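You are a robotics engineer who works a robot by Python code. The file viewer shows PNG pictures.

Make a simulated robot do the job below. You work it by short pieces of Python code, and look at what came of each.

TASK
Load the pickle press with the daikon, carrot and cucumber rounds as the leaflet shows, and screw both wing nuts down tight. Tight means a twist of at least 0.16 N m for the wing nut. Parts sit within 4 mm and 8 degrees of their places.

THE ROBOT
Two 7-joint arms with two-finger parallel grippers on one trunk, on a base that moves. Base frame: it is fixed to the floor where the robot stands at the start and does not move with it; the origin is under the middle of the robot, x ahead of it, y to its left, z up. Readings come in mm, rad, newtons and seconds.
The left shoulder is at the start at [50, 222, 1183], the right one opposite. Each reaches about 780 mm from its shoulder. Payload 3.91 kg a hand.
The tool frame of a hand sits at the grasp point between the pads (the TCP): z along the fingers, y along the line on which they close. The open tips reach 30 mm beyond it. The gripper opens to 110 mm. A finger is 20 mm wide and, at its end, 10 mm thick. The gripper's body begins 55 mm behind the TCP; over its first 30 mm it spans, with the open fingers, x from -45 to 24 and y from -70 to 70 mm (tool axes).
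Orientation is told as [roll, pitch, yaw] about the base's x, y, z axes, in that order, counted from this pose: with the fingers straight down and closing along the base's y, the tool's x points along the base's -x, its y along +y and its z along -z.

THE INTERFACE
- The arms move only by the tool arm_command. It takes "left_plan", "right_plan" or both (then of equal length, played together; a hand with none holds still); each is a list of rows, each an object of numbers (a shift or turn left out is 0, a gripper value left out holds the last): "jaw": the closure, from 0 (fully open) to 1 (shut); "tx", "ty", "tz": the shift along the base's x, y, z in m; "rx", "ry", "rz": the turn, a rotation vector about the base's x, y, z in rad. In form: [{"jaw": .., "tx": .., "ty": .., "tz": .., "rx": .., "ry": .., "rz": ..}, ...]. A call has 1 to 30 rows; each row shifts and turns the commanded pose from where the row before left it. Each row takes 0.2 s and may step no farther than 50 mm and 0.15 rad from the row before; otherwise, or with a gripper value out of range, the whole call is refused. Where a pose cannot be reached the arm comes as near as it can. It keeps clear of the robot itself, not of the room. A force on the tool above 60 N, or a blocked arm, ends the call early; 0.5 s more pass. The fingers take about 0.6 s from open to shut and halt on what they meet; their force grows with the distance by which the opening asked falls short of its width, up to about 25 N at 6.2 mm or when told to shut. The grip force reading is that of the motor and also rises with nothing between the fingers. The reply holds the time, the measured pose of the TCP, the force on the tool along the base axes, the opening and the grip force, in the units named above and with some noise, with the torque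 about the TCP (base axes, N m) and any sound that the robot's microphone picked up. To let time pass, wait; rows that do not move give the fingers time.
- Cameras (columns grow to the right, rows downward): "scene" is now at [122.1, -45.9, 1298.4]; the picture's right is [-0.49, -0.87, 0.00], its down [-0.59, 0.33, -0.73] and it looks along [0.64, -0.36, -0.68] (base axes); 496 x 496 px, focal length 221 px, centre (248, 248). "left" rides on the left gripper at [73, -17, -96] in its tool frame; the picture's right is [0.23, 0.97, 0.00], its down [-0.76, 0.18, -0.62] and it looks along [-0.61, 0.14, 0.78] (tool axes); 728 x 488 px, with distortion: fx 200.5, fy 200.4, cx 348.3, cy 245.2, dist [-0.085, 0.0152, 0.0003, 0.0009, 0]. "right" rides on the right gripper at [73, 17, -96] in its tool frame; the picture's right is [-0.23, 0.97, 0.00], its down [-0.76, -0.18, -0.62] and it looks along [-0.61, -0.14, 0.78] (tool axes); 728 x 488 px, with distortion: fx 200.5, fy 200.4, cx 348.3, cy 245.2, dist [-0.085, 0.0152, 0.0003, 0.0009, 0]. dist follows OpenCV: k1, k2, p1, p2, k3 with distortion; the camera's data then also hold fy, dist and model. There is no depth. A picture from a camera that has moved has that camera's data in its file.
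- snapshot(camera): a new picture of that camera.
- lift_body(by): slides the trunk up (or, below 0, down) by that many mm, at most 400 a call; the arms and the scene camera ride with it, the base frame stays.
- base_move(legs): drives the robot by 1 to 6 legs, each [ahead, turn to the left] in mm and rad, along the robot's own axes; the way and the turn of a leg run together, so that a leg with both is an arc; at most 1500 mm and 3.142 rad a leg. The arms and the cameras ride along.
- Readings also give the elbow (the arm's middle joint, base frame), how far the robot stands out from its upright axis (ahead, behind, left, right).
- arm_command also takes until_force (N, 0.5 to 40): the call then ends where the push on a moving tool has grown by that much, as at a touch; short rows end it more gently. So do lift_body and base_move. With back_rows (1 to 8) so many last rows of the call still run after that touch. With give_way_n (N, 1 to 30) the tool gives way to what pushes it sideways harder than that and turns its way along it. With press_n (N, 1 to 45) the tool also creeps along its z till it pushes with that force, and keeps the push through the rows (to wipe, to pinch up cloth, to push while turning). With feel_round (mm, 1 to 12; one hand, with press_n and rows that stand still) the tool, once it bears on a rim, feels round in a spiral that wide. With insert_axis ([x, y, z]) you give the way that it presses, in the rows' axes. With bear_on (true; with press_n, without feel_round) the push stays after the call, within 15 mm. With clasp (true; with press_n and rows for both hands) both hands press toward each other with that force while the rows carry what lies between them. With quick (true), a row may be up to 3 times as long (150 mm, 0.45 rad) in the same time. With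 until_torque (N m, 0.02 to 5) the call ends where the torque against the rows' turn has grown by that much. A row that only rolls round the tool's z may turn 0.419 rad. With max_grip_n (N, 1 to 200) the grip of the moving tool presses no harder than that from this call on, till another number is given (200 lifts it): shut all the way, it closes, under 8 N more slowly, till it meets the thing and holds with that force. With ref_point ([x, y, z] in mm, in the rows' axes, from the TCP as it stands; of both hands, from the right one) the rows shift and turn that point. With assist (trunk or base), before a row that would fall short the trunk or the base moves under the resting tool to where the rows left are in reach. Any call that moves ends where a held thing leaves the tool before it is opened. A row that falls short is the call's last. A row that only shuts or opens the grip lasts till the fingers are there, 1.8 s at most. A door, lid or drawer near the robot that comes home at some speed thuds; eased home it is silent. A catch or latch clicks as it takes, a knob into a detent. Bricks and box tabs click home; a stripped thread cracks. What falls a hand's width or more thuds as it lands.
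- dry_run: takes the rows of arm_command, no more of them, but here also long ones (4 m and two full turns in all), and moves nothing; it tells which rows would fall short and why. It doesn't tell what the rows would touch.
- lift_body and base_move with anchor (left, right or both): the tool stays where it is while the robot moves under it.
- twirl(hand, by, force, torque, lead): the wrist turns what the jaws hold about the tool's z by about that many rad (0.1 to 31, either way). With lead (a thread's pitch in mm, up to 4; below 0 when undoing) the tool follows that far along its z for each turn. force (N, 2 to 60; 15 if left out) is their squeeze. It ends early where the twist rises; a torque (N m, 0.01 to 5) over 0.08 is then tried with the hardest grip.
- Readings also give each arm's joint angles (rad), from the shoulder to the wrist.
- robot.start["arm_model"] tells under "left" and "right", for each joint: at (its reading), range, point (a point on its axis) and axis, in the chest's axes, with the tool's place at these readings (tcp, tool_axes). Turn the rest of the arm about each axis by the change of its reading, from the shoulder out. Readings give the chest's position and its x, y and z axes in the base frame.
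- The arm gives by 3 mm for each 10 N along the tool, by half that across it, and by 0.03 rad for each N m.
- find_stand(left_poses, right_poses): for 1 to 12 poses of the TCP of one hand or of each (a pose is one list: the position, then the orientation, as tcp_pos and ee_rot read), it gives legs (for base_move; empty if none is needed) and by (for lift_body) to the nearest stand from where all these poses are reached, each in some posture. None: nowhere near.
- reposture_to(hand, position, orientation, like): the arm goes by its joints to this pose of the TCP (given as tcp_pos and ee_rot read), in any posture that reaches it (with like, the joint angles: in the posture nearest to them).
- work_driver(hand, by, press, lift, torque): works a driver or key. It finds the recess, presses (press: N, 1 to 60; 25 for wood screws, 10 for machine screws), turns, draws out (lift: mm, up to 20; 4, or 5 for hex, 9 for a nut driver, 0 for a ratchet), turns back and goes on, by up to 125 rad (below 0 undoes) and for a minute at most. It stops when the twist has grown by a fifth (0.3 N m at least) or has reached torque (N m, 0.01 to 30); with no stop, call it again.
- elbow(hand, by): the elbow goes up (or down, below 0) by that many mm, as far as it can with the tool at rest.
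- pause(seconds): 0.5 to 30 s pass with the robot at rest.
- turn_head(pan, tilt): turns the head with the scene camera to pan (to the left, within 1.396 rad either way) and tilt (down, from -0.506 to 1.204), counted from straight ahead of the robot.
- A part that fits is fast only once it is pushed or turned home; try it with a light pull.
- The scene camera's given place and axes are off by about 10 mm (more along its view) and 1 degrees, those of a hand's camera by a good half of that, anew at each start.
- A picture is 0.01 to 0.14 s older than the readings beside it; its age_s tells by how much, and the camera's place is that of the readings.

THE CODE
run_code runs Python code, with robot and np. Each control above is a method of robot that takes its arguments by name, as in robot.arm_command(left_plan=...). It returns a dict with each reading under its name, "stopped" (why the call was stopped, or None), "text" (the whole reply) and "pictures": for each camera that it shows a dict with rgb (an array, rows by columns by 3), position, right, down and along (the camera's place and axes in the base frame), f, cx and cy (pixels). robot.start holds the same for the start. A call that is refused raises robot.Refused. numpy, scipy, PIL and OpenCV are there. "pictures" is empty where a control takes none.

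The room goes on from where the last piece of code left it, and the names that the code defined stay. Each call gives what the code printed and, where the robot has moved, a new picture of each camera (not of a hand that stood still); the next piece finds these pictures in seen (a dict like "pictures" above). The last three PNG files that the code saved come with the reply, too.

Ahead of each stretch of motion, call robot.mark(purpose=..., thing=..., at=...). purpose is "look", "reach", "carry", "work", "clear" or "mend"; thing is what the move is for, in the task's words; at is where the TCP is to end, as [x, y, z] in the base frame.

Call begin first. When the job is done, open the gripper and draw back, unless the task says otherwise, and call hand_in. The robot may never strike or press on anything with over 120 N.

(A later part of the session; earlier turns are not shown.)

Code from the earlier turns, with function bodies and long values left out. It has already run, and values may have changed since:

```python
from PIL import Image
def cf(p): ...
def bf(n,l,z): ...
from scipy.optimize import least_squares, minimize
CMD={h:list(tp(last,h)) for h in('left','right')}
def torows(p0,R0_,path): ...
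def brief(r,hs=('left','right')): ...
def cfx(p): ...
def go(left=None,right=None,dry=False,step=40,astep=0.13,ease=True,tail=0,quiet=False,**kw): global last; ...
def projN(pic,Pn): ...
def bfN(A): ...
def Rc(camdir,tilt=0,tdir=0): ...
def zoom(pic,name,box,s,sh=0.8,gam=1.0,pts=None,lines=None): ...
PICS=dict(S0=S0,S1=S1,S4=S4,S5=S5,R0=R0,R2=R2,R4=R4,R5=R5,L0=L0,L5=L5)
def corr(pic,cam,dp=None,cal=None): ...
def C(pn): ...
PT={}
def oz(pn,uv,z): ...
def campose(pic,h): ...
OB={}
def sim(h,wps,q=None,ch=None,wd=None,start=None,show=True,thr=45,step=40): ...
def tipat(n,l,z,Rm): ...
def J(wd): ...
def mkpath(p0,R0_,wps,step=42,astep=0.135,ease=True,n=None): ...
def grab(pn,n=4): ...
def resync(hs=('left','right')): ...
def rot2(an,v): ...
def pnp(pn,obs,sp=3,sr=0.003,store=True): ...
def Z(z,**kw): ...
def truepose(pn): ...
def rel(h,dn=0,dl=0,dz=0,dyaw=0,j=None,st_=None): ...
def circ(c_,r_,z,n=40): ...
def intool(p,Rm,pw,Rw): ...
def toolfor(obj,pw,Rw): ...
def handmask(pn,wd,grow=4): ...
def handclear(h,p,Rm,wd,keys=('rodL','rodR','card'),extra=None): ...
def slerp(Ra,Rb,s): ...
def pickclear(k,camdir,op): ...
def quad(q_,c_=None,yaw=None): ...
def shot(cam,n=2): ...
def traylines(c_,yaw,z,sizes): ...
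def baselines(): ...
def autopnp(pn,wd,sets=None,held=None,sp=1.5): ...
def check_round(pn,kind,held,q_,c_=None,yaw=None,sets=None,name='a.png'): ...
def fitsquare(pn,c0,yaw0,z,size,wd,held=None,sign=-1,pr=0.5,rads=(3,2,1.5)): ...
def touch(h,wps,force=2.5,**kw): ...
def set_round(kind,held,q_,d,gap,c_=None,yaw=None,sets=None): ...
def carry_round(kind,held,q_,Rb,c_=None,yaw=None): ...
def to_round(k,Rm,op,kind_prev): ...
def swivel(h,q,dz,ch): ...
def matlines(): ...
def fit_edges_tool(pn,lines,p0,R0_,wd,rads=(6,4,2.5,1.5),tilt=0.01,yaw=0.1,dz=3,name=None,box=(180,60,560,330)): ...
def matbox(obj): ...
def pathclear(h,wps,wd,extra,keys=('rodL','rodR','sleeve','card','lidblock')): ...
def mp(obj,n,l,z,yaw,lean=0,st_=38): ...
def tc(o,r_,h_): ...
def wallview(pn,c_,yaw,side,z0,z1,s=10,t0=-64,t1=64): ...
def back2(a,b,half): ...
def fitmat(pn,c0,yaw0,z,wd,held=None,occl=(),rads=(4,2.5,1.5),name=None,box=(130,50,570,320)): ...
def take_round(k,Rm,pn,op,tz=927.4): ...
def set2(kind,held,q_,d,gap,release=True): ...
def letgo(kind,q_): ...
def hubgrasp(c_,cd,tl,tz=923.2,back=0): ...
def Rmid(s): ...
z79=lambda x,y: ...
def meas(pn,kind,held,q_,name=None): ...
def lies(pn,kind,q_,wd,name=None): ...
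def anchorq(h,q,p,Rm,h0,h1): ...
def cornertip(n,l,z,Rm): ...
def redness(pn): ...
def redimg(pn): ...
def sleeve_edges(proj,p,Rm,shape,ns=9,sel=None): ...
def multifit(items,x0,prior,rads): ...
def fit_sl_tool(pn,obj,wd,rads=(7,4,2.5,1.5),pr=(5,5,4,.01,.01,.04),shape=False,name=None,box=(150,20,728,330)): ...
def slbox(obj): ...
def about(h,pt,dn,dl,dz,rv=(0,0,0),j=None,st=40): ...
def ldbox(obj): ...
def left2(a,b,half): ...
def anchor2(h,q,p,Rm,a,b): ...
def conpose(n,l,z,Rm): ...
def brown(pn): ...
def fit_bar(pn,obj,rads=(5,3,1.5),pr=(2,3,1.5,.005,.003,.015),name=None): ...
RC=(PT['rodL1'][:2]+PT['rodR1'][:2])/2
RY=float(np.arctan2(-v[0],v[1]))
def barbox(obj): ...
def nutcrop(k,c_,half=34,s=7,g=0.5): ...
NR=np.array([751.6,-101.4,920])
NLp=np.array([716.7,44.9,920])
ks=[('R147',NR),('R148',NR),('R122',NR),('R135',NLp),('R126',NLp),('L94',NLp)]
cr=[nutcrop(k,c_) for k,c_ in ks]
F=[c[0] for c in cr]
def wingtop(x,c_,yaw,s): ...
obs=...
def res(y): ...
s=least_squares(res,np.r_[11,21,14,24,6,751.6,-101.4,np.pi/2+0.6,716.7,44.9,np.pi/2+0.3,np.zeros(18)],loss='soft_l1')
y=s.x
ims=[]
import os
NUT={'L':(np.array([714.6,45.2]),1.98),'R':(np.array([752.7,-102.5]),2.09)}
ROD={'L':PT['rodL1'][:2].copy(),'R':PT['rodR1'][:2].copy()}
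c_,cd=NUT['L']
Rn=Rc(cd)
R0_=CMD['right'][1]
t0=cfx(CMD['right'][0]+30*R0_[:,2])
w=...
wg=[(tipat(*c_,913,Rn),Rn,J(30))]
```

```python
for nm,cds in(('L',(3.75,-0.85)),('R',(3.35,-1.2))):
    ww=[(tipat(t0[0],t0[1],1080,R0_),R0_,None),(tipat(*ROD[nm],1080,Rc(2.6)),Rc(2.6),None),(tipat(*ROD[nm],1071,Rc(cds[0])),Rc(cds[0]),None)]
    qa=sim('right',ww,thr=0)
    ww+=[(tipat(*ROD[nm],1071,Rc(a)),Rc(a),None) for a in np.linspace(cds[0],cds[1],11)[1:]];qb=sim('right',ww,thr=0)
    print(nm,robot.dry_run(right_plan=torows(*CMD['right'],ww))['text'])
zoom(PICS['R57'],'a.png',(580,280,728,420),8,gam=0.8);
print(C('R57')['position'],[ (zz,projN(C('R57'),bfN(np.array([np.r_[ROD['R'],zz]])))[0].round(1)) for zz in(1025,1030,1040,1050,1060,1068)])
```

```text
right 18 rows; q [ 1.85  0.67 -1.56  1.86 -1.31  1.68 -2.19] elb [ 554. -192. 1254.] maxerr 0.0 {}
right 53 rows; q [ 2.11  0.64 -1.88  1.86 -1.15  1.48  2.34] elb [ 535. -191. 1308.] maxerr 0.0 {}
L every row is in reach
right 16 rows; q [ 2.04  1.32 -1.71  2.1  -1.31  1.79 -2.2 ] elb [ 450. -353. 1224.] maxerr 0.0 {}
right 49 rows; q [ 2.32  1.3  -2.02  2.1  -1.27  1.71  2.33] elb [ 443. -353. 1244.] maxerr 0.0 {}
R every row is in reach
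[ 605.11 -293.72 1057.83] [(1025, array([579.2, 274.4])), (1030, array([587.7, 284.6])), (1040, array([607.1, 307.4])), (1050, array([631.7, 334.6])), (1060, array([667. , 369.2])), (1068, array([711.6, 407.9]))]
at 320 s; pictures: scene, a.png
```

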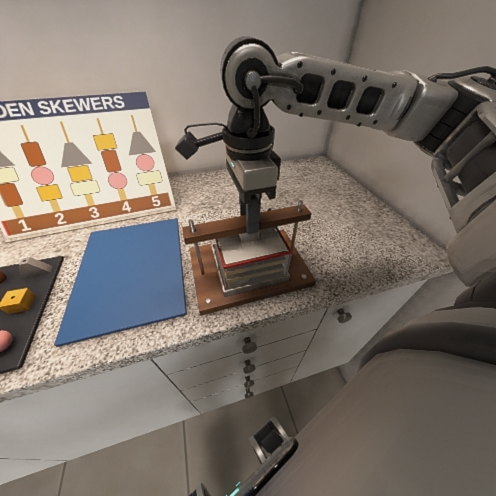

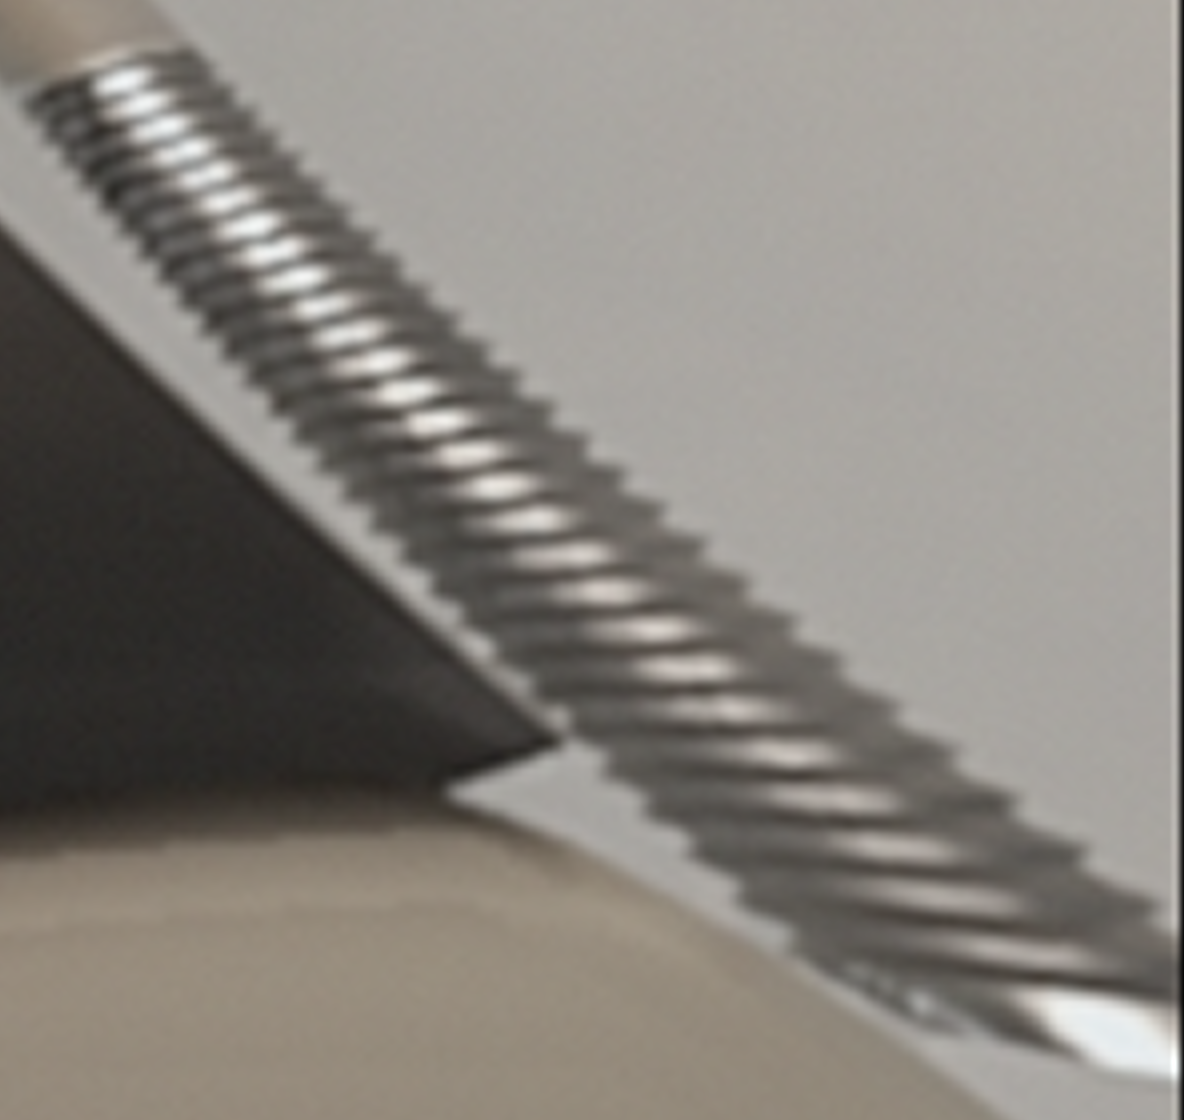

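```python
import inspect
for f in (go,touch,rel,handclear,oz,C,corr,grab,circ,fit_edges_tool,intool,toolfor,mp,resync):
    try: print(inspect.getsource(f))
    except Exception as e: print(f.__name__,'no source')
print({k:(v if not hasattr(v,'shape') else v.shape) for k,v in OB.items()} if True else '')
pn=shot('S');zoom(PICS[pn],'a.png',(175,130,365,320),5)
pr=shot('R');Image.fromarray(PICS[pr]['rgb'].astype(np.uint8)).save('b.png');print(pn,pr)
```

```text
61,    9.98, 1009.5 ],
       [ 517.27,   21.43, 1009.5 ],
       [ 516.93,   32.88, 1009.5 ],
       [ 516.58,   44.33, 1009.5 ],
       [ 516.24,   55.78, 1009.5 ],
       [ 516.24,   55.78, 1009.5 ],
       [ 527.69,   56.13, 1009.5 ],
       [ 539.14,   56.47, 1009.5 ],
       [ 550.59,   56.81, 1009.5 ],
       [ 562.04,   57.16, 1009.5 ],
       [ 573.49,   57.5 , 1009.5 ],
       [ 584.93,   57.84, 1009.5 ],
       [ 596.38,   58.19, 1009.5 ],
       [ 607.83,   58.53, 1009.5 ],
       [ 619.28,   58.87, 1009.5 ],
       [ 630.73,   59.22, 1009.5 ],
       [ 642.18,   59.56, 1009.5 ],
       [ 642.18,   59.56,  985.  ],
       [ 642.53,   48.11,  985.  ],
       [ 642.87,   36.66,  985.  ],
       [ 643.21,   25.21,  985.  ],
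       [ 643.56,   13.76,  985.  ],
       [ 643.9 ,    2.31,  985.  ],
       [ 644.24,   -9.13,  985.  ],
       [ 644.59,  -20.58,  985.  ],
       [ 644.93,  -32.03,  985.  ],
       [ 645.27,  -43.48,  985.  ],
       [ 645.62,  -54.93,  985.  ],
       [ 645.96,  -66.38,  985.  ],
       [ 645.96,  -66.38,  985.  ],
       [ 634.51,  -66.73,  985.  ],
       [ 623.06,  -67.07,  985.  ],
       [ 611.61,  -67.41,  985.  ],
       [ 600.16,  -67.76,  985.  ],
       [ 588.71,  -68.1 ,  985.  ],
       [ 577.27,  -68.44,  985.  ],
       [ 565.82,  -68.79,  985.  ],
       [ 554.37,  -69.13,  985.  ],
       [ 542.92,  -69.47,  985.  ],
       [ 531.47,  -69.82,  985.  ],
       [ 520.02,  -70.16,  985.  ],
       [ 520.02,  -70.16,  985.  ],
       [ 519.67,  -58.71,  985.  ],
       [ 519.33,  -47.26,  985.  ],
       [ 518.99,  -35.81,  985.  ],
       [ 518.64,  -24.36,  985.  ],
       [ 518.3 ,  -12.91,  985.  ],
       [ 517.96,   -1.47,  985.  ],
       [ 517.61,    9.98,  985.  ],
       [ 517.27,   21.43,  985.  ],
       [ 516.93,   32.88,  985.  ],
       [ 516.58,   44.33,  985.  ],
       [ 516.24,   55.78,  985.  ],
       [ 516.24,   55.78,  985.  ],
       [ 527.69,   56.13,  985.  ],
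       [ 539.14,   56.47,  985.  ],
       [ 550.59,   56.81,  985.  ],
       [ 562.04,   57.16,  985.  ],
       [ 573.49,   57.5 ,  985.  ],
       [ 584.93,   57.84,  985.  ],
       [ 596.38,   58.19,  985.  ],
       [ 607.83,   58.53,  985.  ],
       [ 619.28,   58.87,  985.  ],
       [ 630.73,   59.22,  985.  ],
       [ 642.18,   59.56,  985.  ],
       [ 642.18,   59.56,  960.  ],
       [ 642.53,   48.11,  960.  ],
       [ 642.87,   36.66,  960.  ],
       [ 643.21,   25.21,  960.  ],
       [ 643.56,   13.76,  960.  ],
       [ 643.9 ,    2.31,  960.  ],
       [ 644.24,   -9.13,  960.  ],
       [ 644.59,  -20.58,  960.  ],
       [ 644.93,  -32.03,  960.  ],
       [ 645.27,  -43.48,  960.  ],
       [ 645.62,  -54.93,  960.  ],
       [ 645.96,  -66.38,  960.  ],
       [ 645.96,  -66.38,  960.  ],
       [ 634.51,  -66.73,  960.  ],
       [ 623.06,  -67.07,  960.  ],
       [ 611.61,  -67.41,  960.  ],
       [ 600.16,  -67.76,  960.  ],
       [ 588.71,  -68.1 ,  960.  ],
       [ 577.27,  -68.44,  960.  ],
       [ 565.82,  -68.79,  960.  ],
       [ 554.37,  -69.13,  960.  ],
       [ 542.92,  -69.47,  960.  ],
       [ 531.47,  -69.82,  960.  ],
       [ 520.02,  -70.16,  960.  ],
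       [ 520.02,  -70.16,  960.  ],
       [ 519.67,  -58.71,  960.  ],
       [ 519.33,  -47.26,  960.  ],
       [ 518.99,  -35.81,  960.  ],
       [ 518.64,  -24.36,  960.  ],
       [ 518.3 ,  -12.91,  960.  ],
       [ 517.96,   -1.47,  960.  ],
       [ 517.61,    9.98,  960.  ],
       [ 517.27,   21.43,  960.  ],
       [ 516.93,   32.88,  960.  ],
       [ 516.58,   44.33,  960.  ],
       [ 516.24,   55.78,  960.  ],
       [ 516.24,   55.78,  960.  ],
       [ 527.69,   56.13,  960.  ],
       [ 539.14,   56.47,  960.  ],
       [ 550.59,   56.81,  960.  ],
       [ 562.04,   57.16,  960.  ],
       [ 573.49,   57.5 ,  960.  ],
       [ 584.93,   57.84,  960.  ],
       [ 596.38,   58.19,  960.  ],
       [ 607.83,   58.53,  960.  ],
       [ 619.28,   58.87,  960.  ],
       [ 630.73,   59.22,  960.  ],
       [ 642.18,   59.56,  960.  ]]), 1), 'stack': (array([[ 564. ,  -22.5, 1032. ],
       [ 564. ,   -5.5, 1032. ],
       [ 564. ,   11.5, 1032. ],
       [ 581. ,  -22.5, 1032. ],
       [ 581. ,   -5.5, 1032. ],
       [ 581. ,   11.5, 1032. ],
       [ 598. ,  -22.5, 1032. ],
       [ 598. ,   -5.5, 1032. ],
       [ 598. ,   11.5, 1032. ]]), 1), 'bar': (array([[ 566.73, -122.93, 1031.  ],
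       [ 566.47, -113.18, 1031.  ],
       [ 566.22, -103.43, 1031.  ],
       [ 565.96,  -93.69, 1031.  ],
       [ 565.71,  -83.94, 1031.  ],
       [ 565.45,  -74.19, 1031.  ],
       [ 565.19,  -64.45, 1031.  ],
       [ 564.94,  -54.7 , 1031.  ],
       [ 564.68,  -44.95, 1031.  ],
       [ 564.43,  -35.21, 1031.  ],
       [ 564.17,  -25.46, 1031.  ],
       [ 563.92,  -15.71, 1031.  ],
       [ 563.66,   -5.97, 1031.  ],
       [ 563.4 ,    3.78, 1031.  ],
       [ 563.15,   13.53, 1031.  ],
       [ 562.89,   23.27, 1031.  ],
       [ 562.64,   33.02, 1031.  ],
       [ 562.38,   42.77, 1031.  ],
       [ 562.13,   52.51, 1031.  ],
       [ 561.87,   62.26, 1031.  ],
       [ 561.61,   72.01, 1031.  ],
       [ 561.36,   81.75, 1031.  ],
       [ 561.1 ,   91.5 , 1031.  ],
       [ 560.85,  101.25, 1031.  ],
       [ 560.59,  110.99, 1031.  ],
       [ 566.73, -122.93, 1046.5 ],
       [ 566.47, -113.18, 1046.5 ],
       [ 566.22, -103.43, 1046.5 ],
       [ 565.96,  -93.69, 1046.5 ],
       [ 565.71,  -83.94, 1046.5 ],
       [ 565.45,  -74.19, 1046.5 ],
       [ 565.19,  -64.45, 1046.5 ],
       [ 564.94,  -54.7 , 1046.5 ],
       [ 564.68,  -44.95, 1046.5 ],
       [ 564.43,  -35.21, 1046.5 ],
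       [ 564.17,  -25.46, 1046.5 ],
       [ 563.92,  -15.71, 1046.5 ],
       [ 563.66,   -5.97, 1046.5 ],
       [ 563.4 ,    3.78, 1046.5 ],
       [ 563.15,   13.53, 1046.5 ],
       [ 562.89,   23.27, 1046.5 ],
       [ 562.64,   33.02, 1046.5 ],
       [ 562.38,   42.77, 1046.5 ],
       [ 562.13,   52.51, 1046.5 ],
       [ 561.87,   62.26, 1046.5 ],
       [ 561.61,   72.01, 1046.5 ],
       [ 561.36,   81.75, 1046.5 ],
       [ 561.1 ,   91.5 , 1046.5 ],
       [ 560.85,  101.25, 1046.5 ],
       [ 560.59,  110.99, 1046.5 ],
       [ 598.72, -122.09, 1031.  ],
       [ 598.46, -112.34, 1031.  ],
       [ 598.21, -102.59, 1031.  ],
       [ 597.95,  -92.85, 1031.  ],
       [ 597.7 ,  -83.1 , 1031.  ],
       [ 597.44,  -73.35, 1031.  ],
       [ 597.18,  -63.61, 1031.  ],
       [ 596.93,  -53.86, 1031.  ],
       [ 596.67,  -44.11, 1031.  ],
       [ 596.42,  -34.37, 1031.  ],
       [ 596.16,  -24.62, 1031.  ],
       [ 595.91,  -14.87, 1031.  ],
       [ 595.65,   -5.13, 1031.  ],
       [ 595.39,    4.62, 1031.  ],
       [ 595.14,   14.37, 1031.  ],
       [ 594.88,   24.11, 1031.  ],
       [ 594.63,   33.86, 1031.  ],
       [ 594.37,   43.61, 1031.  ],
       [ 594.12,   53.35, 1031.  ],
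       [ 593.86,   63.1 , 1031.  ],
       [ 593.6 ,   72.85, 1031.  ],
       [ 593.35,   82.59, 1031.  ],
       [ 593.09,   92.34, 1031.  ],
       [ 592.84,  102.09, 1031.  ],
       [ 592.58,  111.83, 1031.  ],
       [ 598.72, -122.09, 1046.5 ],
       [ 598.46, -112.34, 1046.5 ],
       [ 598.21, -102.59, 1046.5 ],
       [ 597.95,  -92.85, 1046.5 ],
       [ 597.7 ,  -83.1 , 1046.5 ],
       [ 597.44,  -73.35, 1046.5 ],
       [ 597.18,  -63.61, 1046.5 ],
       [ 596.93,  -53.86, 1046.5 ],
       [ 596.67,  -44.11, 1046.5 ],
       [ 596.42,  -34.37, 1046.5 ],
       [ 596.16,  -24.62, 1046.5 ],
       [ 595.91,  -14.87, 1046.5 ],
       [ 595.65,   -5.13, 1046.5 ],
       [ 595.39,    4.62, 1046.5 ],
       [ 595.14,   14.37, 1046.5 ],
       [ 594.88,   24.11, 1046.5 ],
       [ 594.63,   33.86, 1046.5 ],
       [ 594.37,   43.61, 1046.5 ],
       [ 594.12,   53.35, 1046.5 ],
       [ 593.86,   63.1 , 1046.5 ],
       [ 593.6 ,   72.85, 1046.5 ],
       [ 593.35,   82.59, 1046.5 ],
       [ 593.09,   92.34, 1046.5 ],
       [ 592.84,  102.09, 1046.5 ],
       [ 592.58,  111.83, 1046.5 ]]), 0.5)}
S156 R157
at 320 s; pictures: a.png, b.png
```

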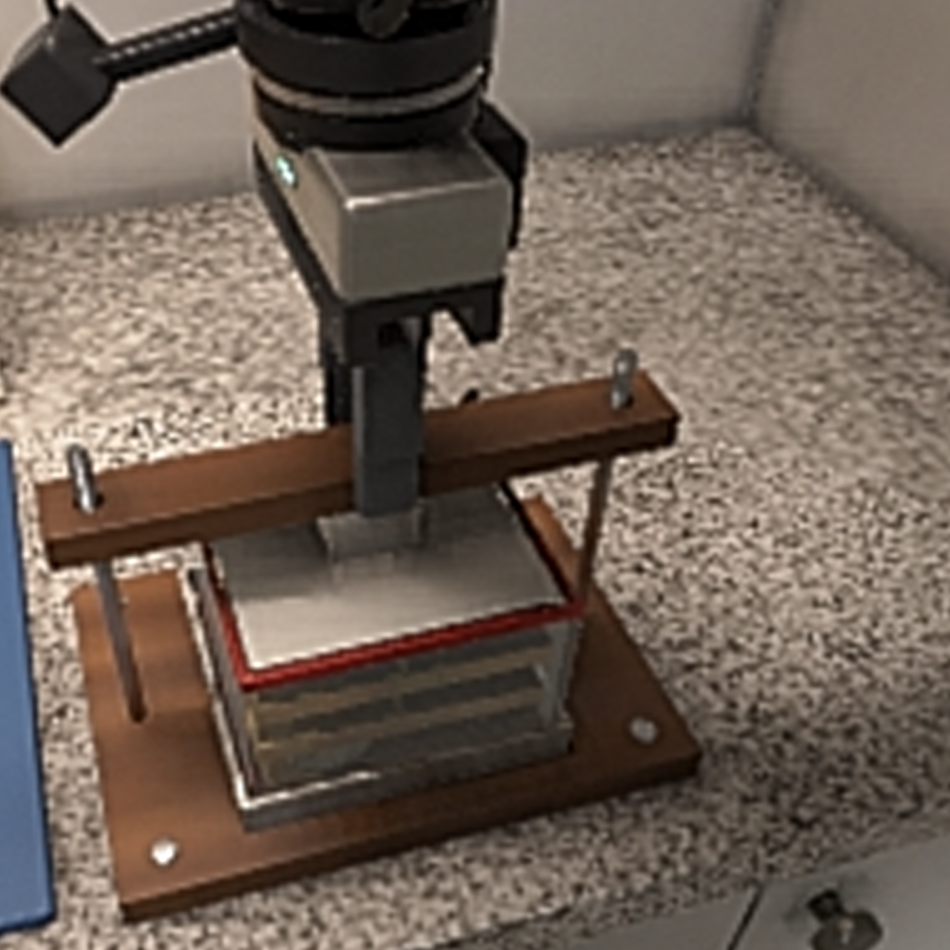

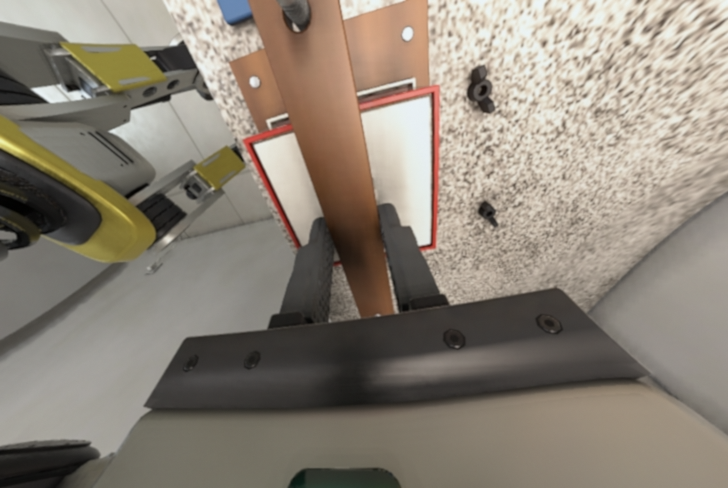

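```python
print(cf(CMD['right'][0]),[cf(x[0]) for x in w])
robot.mark(purpose='clear',thing='bar',at=[float(v) for v in w[0][0]])
r=robot.arm_command(right_plan=[dict(jaw=J(42))]);last=r;brief(r,['right'])
pr=shot('R');zoom(PICS[pr],'a.png',(200,0,520,330),3)
```

```text
[ 579.   -7. 1066.] [array([ 579.,   -7., 1090.]), array([ 630.,    8., 1098.]), array([ 700.,   36., 1070.]), array([ 717.,   45., 1020.]), array([715.,  45., 974.])]
right cf [ 578.6   -6.  1066.5] rpy [-0.002, -0.006, -1.545] F [0.3, 0.3, -0.7] T [0.04, 0.02, 0.0] w 42.1 gf 0.0 q [1.672, 1.014, -1.435, 2.075, -1.414, 1.747, -0.169] elb [ 518. -282. 1206.]
t 320.6 chestz 1185.4 stopped None ["right joints allow a turn about the tool's z of: [3.142, -2.793]", 'stops so far: 1']
at 321 s; pictures: scene, right, a.png
```

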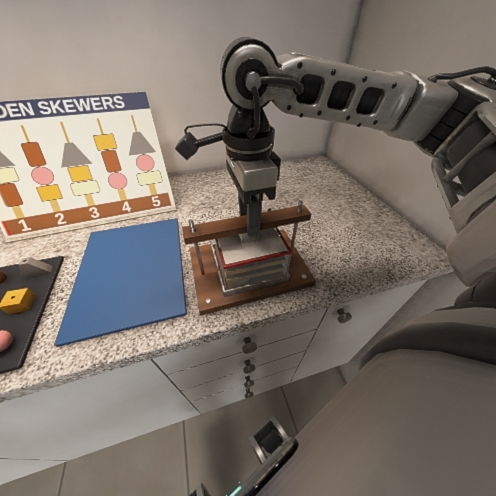

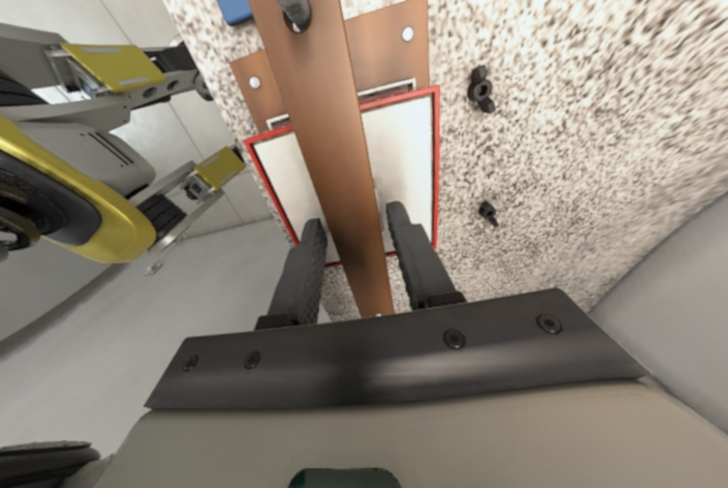

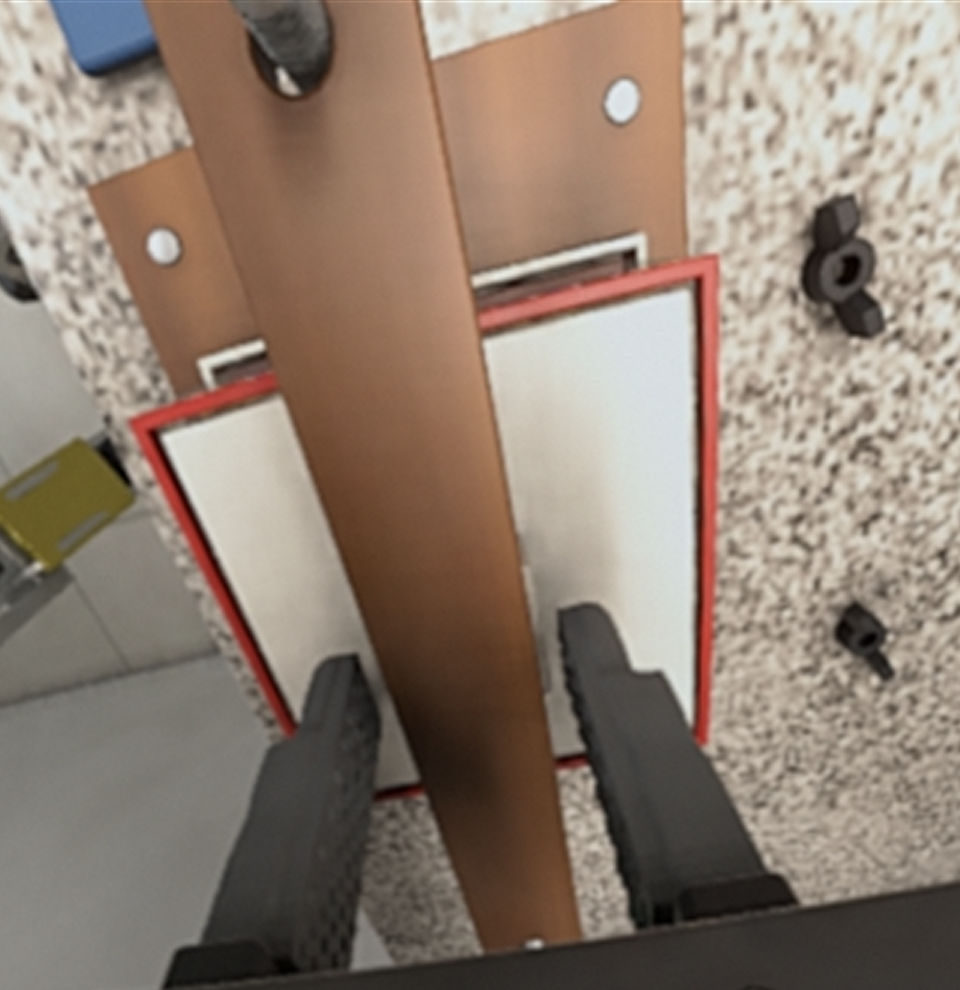

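```python
sim('right',w+wg,thr=30)
r=go(right=w,dry=True)
robot.mark(purpose='reach',thing='left wing nut',at=[float(v) for v in wg[0][0]])
r=go(right=w)
pr=shot('R');c_,cd=NUT['L'];x0=(14.3,21.94,11.85,20.11,4.71)
L=[projN(C(pr),bfN(circ(c_,8.5,924.3))),projN(C(pr),bfN(circ(c_,4,924.3)))]+[projN(C(pr),bfN(wingtop(x0,np.array(c_),cd,s)[[0,1,3,2,0]])) for s in(-1,1)]
zoom(PICS[pr],'a.png',(290,170,430,310),7,gam=0.6,lines=L);zoom(PICS[pr],'b.png',(290,170,430,310),7,gam=0.6);print(pr)
```

```text
right 10 rows; q [ 1.53  0.69 -1.67  1.41 -1.58  1.43 -0.91] elb [ 561. -196. 1172.] maxerr 0.0 {'sleeve': (10, 'body', 9), 'stack': (15, 'tip', 0), 'bar': (4, 'tip', 0)}
9 rows: every row is in reach
right cf [714.7  47.4 978. ] rpy [-0.004, -0.002, -1.162] F [-0.6, 0.0, 0.2] T [0.01, 0.0, 0.02] w 34.4 gf 0.1 q [1.501, 0.696, -1.527, 1.426, -1.623, 1.566, -0.901] elb [ 562. -197. 1170.]
t 322.8 chestz 1185.9 stopped None ["right joints allow a turn about the tool's z of: [3.84, -2.094]", 'stops so far: 1']
R159
at 323 s; pictures: scene, right, a.png, b.png
```

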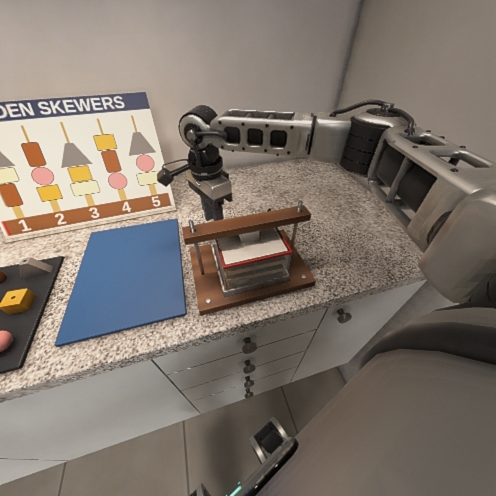

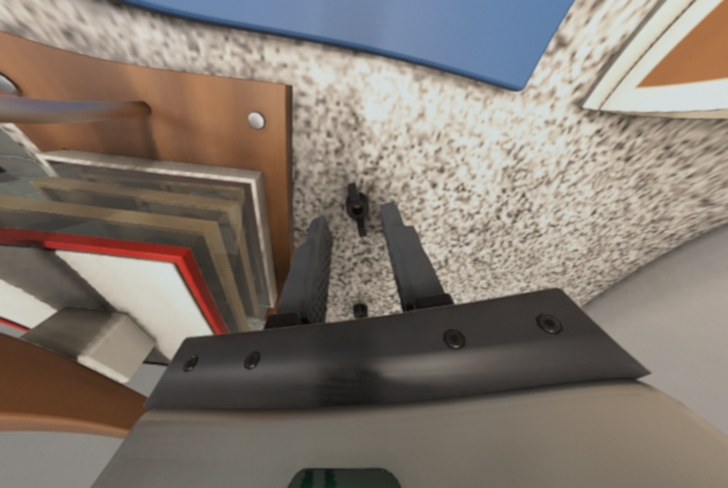

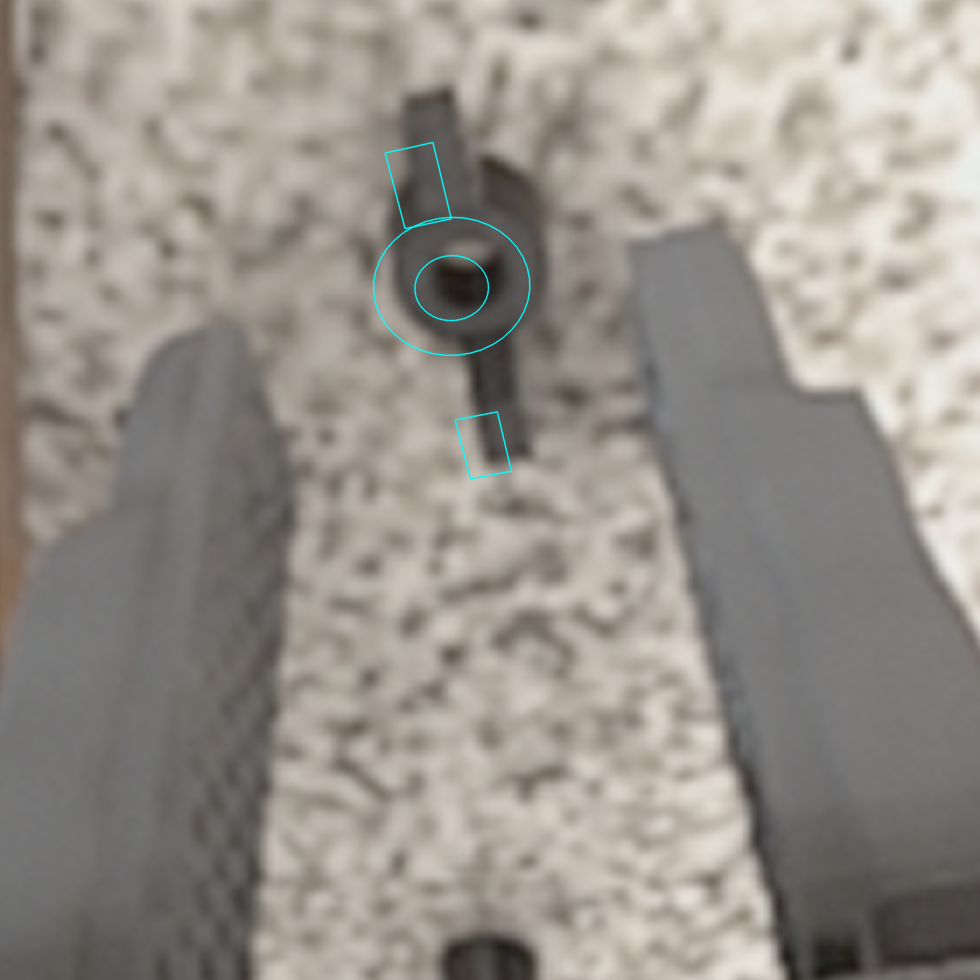

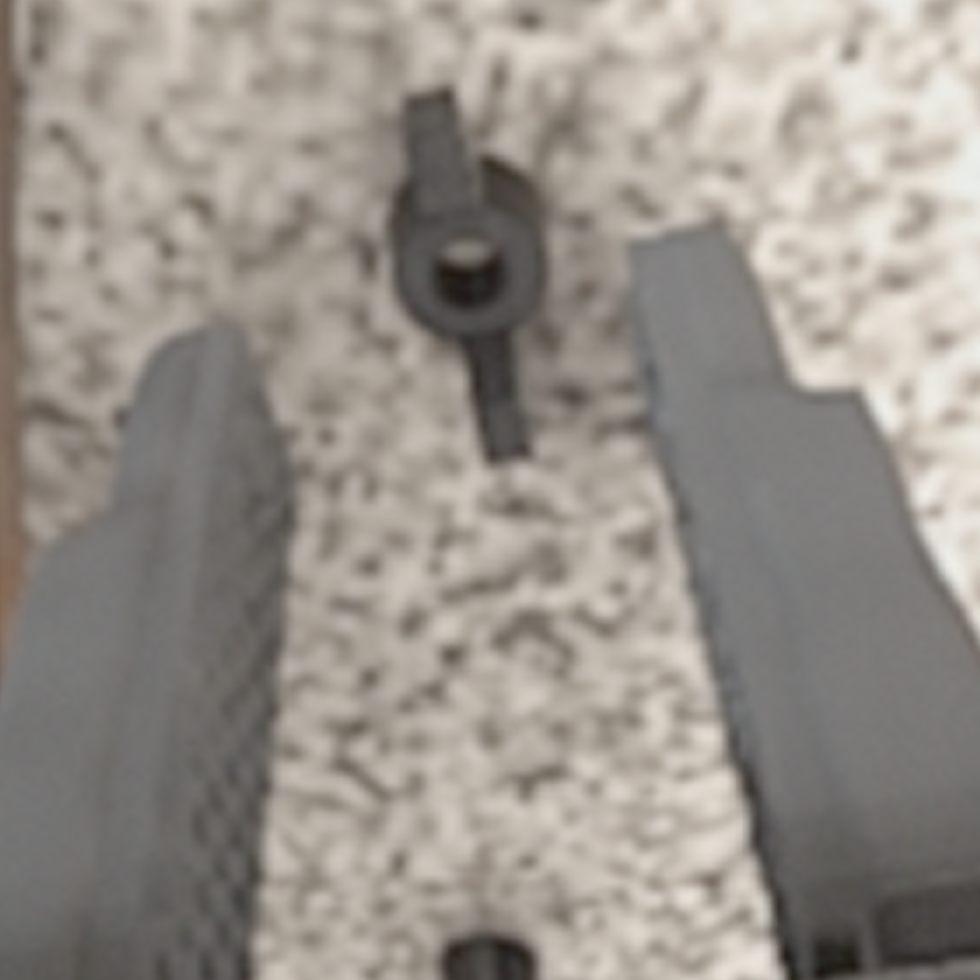

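```python
pr2=shot('R',4)
for p_ in (pr,pr2): 
    p,Rm=campose(PICS[p_],'right');print(cfx(p).round(1))
Zm=zoom(PICS[pr2],'b.png',(325,175,390,245),14,gam=0.5)
Z1=lambda x,y:(290+x/7,170+y/7)
print('hub',oz(pr,Z1(468,272),924.3),'far wing',oz(pr,Z1(488,463),932),oz(pr,Z1(530,455),932),'hub l/r',oz(pr,Z1(392,272),924.3),oz(pr,Z1(545,272),924.3))
print('sBL',oz(pr2,(256,120.5),PT['sBL'][2]),PT['sBL'])
```

```text
[713.9  47.7 975.2]
[713.9  47.7 975.2]
hub [716.   47.5 924.3] far wing [722.   28.3 932. ] [726.4  30.2 932. ] hub l/r [707.9  46.  924.3] [724.2  48.9 924.3]
sBL [646.1  96.4 928. ] [644.86  96.23 927.97]
at 323 s; pictures: b.png
```

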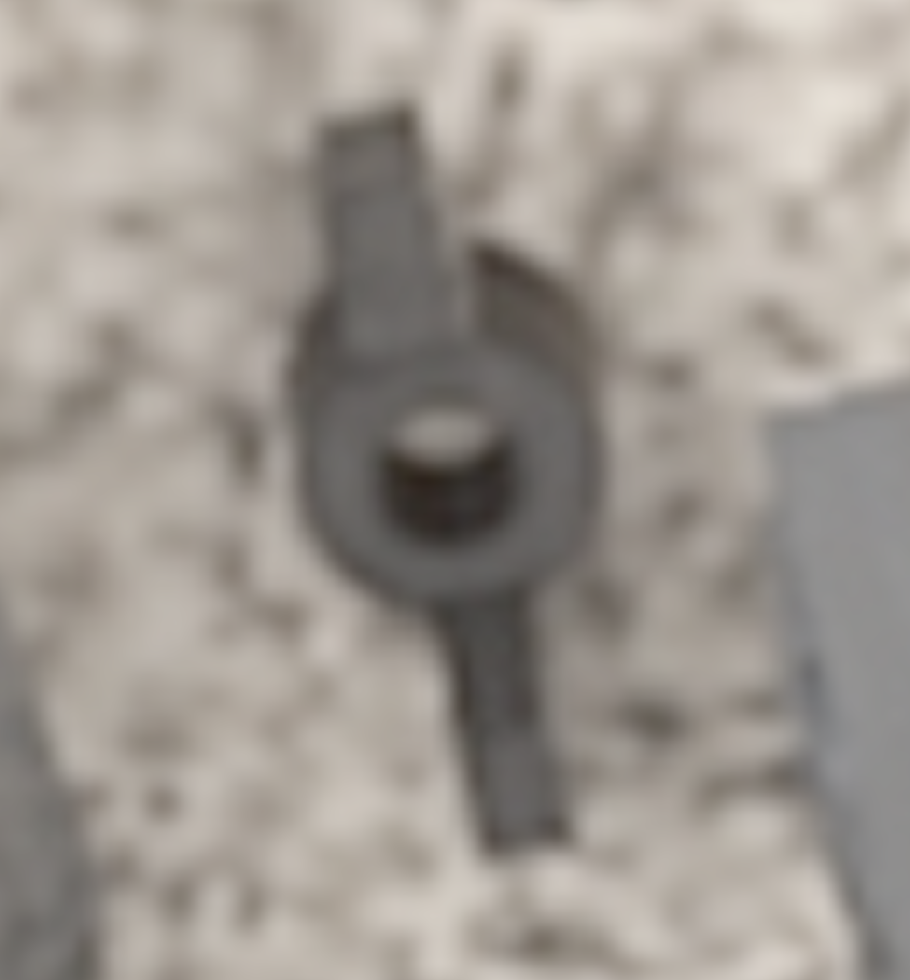

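```python
def dpoly(P,U):
    A=P[:-1];B=P[1:];d=B-A;out=[]
    for u in U:
        t=np.clip(((u-A)*d).sum(1)/(d*d).sum(1),0,1);out.append(np.linalg.norm(A+t[:,None]*d-u,axis=1).min())
    return np.array(out)
U=lambda *p:np.array([Zm(*q) for q in p])
top=U((298,470),(604,455),(452,613),(340,570),(570,555));hole=U((378,478),(520,468),(448,548),(445,404));hb=U((445,463));bs=U((480,243),(540,270),(585,320),(290,360),(315,305))
def f(x):
    c_=x[:2];P=lambda r_,z:projN(C(pr2),bfN(circ(c_,r_,z,120)))
    return np.r_[dpoly(P(x[2],909.8+x[3]),top),dpoly(P(x[4],909.8+x[3]),hole),dpoly(P(x[4],909.8),hb),dpoly(P(x[5],909.8),bs)]
s=least_squares(f,[716,47.5,8.3,13,3.9,8.5]);print(s.x.round(2),s.fun.round(2))
hh=909.8+s.x[3]
for z in (930,932):
    a,b=oz(pr2,Zm(487,856),z),oz(pr2,Zm(572,845),z);m=(a+b)/2;print(z,a,b,np.linalg.norm(m[:2]-s.x[:2]),np.arctan2(*(s.x[:2]-m[:2])[::-1]))
print(oz(pr2,Zm(365,110),925),oz(pr2,Zm(365,110),920))
```

```text
[716.9   44.97   8.58  10.1    4.26   9.47] [0.09 0.06 0.2  0.06 0.09 0.29 0.44 0.24 0.38 0.21 0.29 0.03 0.18 0.17 0.05]
930 [722.4  26.9 930. ] [727.   28.5 930. ] 18.945633341731703 1.9950829269232897
932 [722.   28.3 932. ] [726.6  29.9 932. ] 17.506380678628886 2.0071820095423676
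[707.9  67.  925. ] [708.3  65.1 920. ]
at 323 s; pictures: none, as the robot has not moved
```

```python
for p_ in ('R158',):
    print(p_,[ (k,projN(C(p_),bfN(np.array([PT[k]])))[0].round(1)) for k in ('sFL','sBL','bFL','bBL','vFL','vBL','vBR')])
Z2=zoom(PICS['R158'],'a.png',(450,55,515,125),14,gam=0.5)
Z3=zoom(PICS['R158'],'b.png',(220,0,460,260),4,gam=0.8,pts=[projN(C('R158'),bfN(np.array([PT[k]])))[0] for k in ('sFL','sBL','bFL','vFL','vBL','vBR')])
Z4=zoom(PICS[pr2],'c.png',(0,60,310,330),3.5,gam=0.8,pts=[projN(C(pr2),bfN(np.array([PT[k]])))[0] for k in ('sFL','sBL','bBL','vBL')])
```

```text
R158 [('sFL', array([254.3,  81.3])), ('sBL', array([407.8,  32.8])), ('bFL', array([228.3,  62.1])), ('bBL', array([427.8,  -7.3])), ('vFL', array([241.8, 140.2])), ('vBL', array([440.6,  84.3])), ('vBR', array([436.7, 248.9]))]
at 323 s; pictures: a.png, b.png, c.png
```

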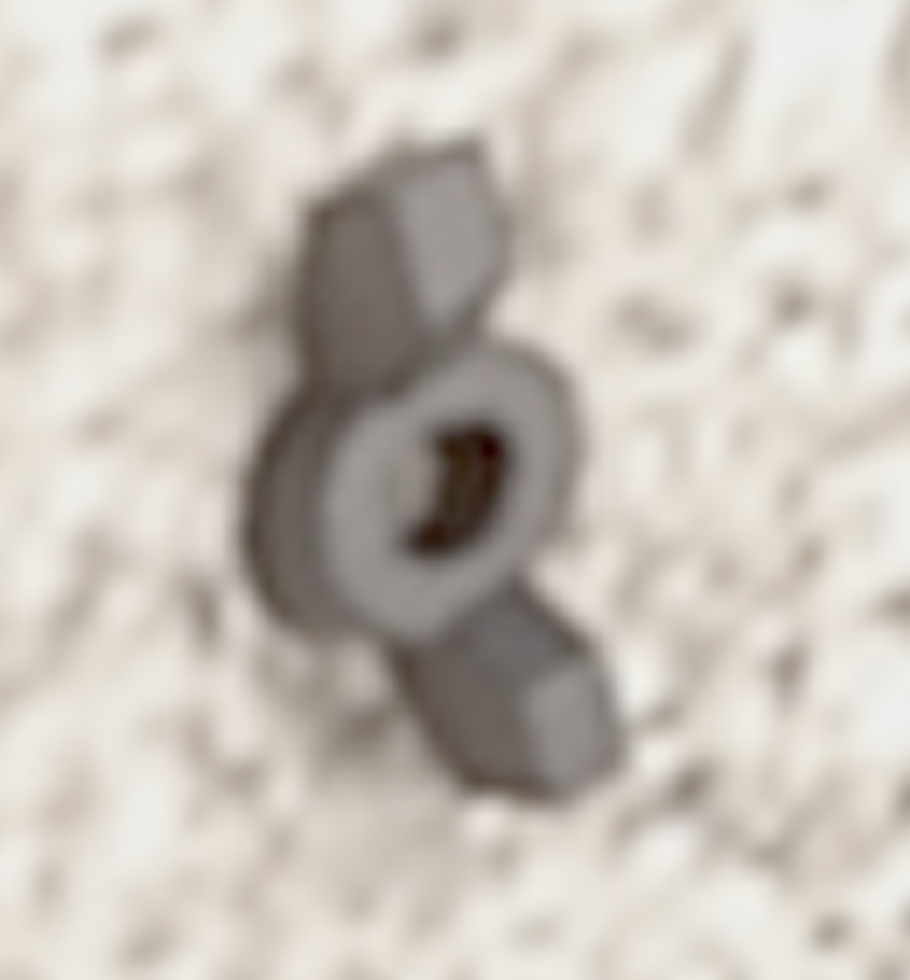

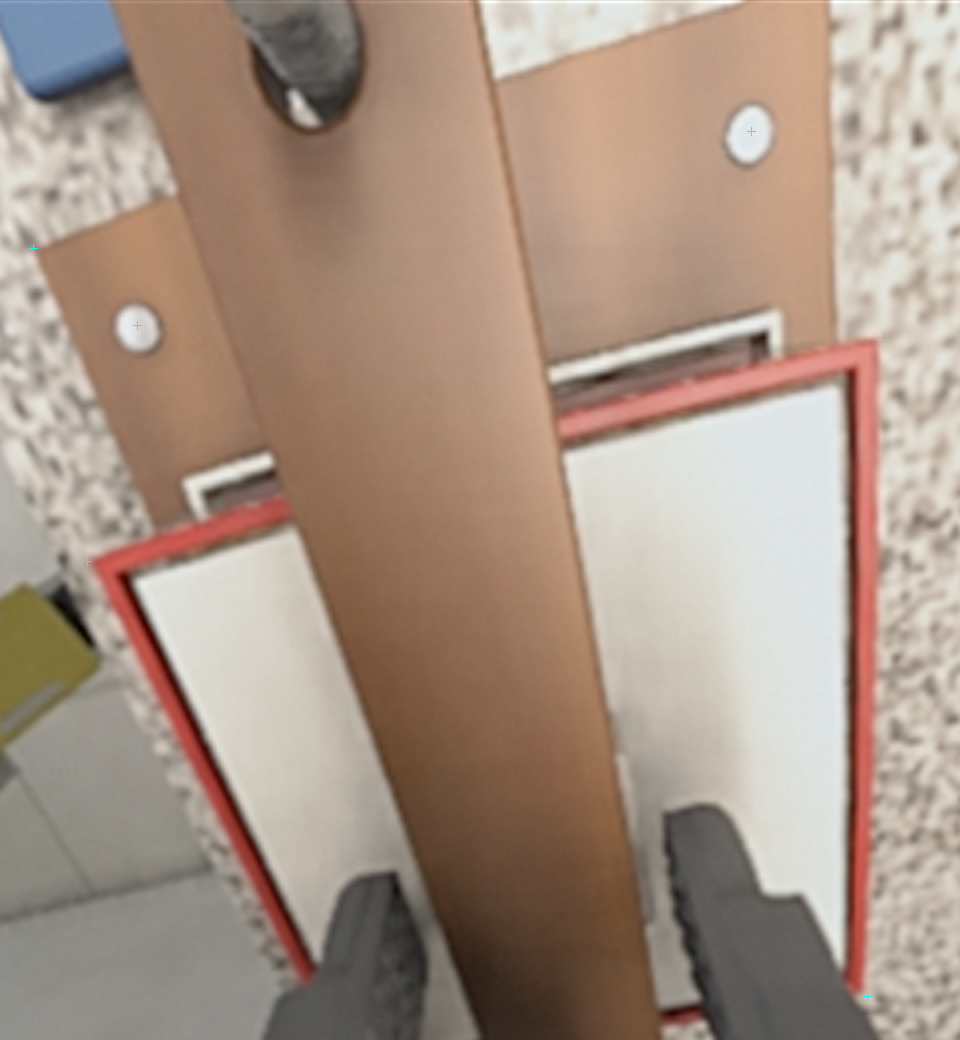

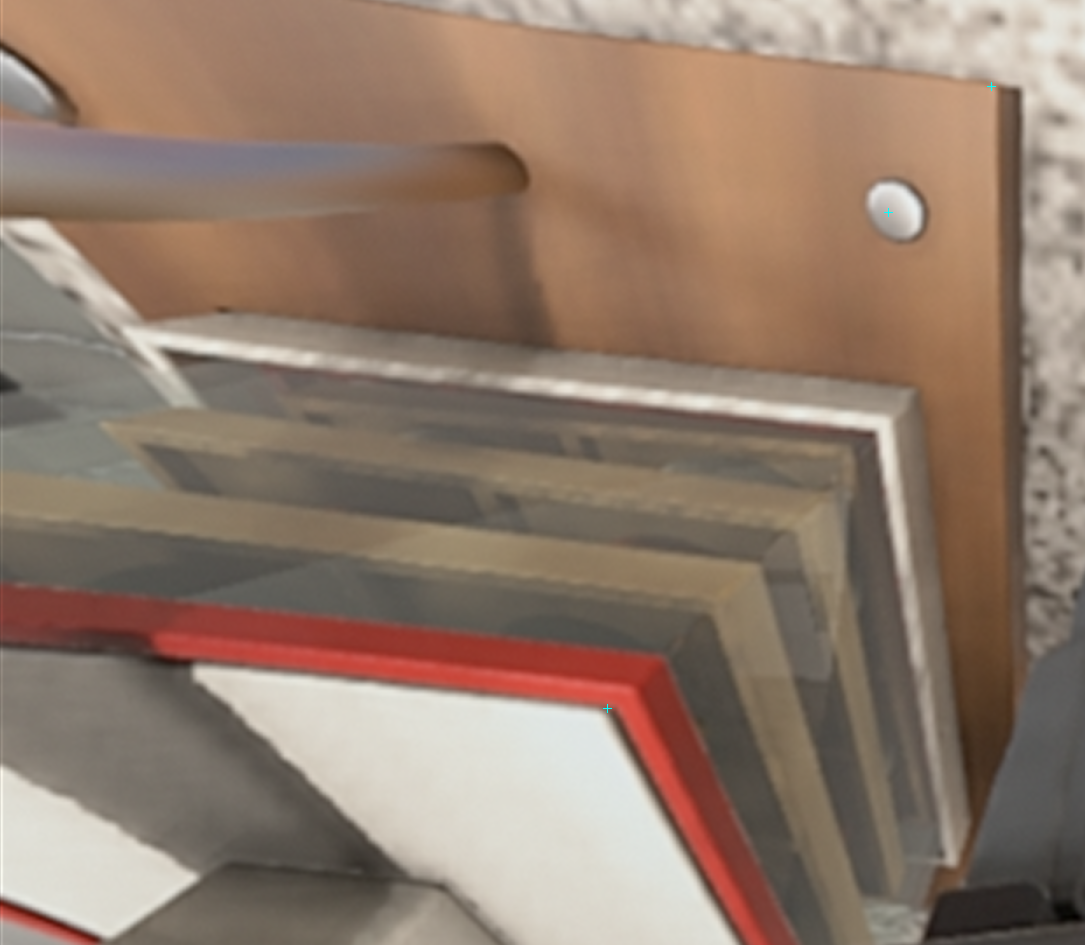

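```python
pnp('R158',Z(Z3,sFL=(138,328),sBL=(749,134),bFL=(36,251)),store=False)
pnp(pr2,Z(Z4,sBL=(897,210),bBL=(998,87)),store=False)
U2=lambda *p:np.array([Z2(*q) for q in p])
top2=U2((580,430),(530,352),(328,540),(410,640),(480,600),(360,420));hole2=U2((508,460),(475,422),(430,558),(480,530));bs2=U2((243,520),(262,440),(270,605))
def f2(x):
    c_=x[:2];P=lambda r_,z:projN(C('R158'),bfN(circ(c_,r_,z,120)))
    return np.r_[f(x),dpoly(P(x[2],909.8+x[3]),top2),dpoly(P(x[4],909.8+x[3]),hole2),dpoly(P(x[5],909.8),bs2)]
s=least_squares(f2,[716,46,8.3,11,3.9,8.5]);print(s.x.round(2),s.fun.round(2))
print('true tcp',cfx(truepose(pr2)[0]).round(1))
def tri(obs):
    s=least_squares(lambda X:np.concatenate([projN(C(p_),bfN(X[None]))[0]-u for p_,u in obs]),[716,46,925]);return s.x.round(1),s.fun.round(1)
print('hub top',tri([(pr2,Zm(450,476)),('R158',Z2(452,490))]))
print('wing far corner',tri([(pr2,Zm(487,856)),('R158',Z2(552,802))]),tri([(pr2,Zm(572,845)),('R158',Z2(628,750))]))
```

```text
R158 dp [0.24 0.29 0.94] [ 0.01  0.01 -0.03] res {'sFL': 0.2, 'sBL': 0.1, 'bFL': 0.2}
R160 dp [-0.52  0.01  2.32] [-0.    0.01  0.01] res {'sBL': 0.1, 'bBL': 0.1}
[716.48  44.14   8.65  10.16   4.12   9.44] [0.21 0.24 0.67 0.2  0.36 0.18 0.05 0.87 0.17 0.76 0.16 0.02 0.02 0.2  0.1  0.07 0.19 0.11 0.04 1.27 0.26 0.38 0.01 0.41 0.76 0.16 0.41 0.31]
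true tcp [713.4  47.7 977.5]
hub top (array([716.5,  44.2, 920.2]), array([-0.1, -0.2,  0.2,  0.2]))
wing far corner (array([722.3,  24.6, 928.5]), array([-0.3, -0.5,  0.5,  0.4])) (array([726.6,  27.2, 929.6]), array([-0.4, -0.6,  0.7,  0.5]))
at 323 s; pictures: none, as the robot has not moved
```

```python
NUT['L']=((716.5,44.2),1.98);c_,cd=NUT['L'];Rn=Rc(cd)
CMD['right'][0]=bf(714.0,47.5,977.3)
r=go(right=[(tipat(*c_,932,Rn),Rn,J(32),16),(tipat(*c_,919,Rn),Rn,J(30),10)],tail=1)
pr=shot('R',3);Zm=zoom(PICS[pr],'a.png',(305,175,405,275),10,gam=0.5);print(pr,cfx(campose(PICS[pr],'right')[0]).round(1))
Z4=zoom(PICS[pr],'c.png',(0,40,310,330),3.5,gam=0.8,pts=[projN(C(pr),bfN(np.array([PT[k]])))[0] for k in ('sFL','sBL','bBL','vBL')])
```

```text
right cf [716.2  44.9 948.3] rpy [-0.002, -0.002, -1.162] F [0.5, 0.0, 0.3] T [-0.03, 0.0, -0.02] w 30.1 gf 0.0 q [1.452, 0.698, -1.543, 1.407, -1.653, 1.51, -0.918] elb [ 558. -200. 1160.]
t 323.8 chestz 1185.9 stopped None ["right joints allow a turn about the tool's z of: [3.84, -2.094]", 'stops so far: 1']
R161 [716.7  42.2 947.8]
at 324 s; pictures: scene, right, a.png, c.png
```

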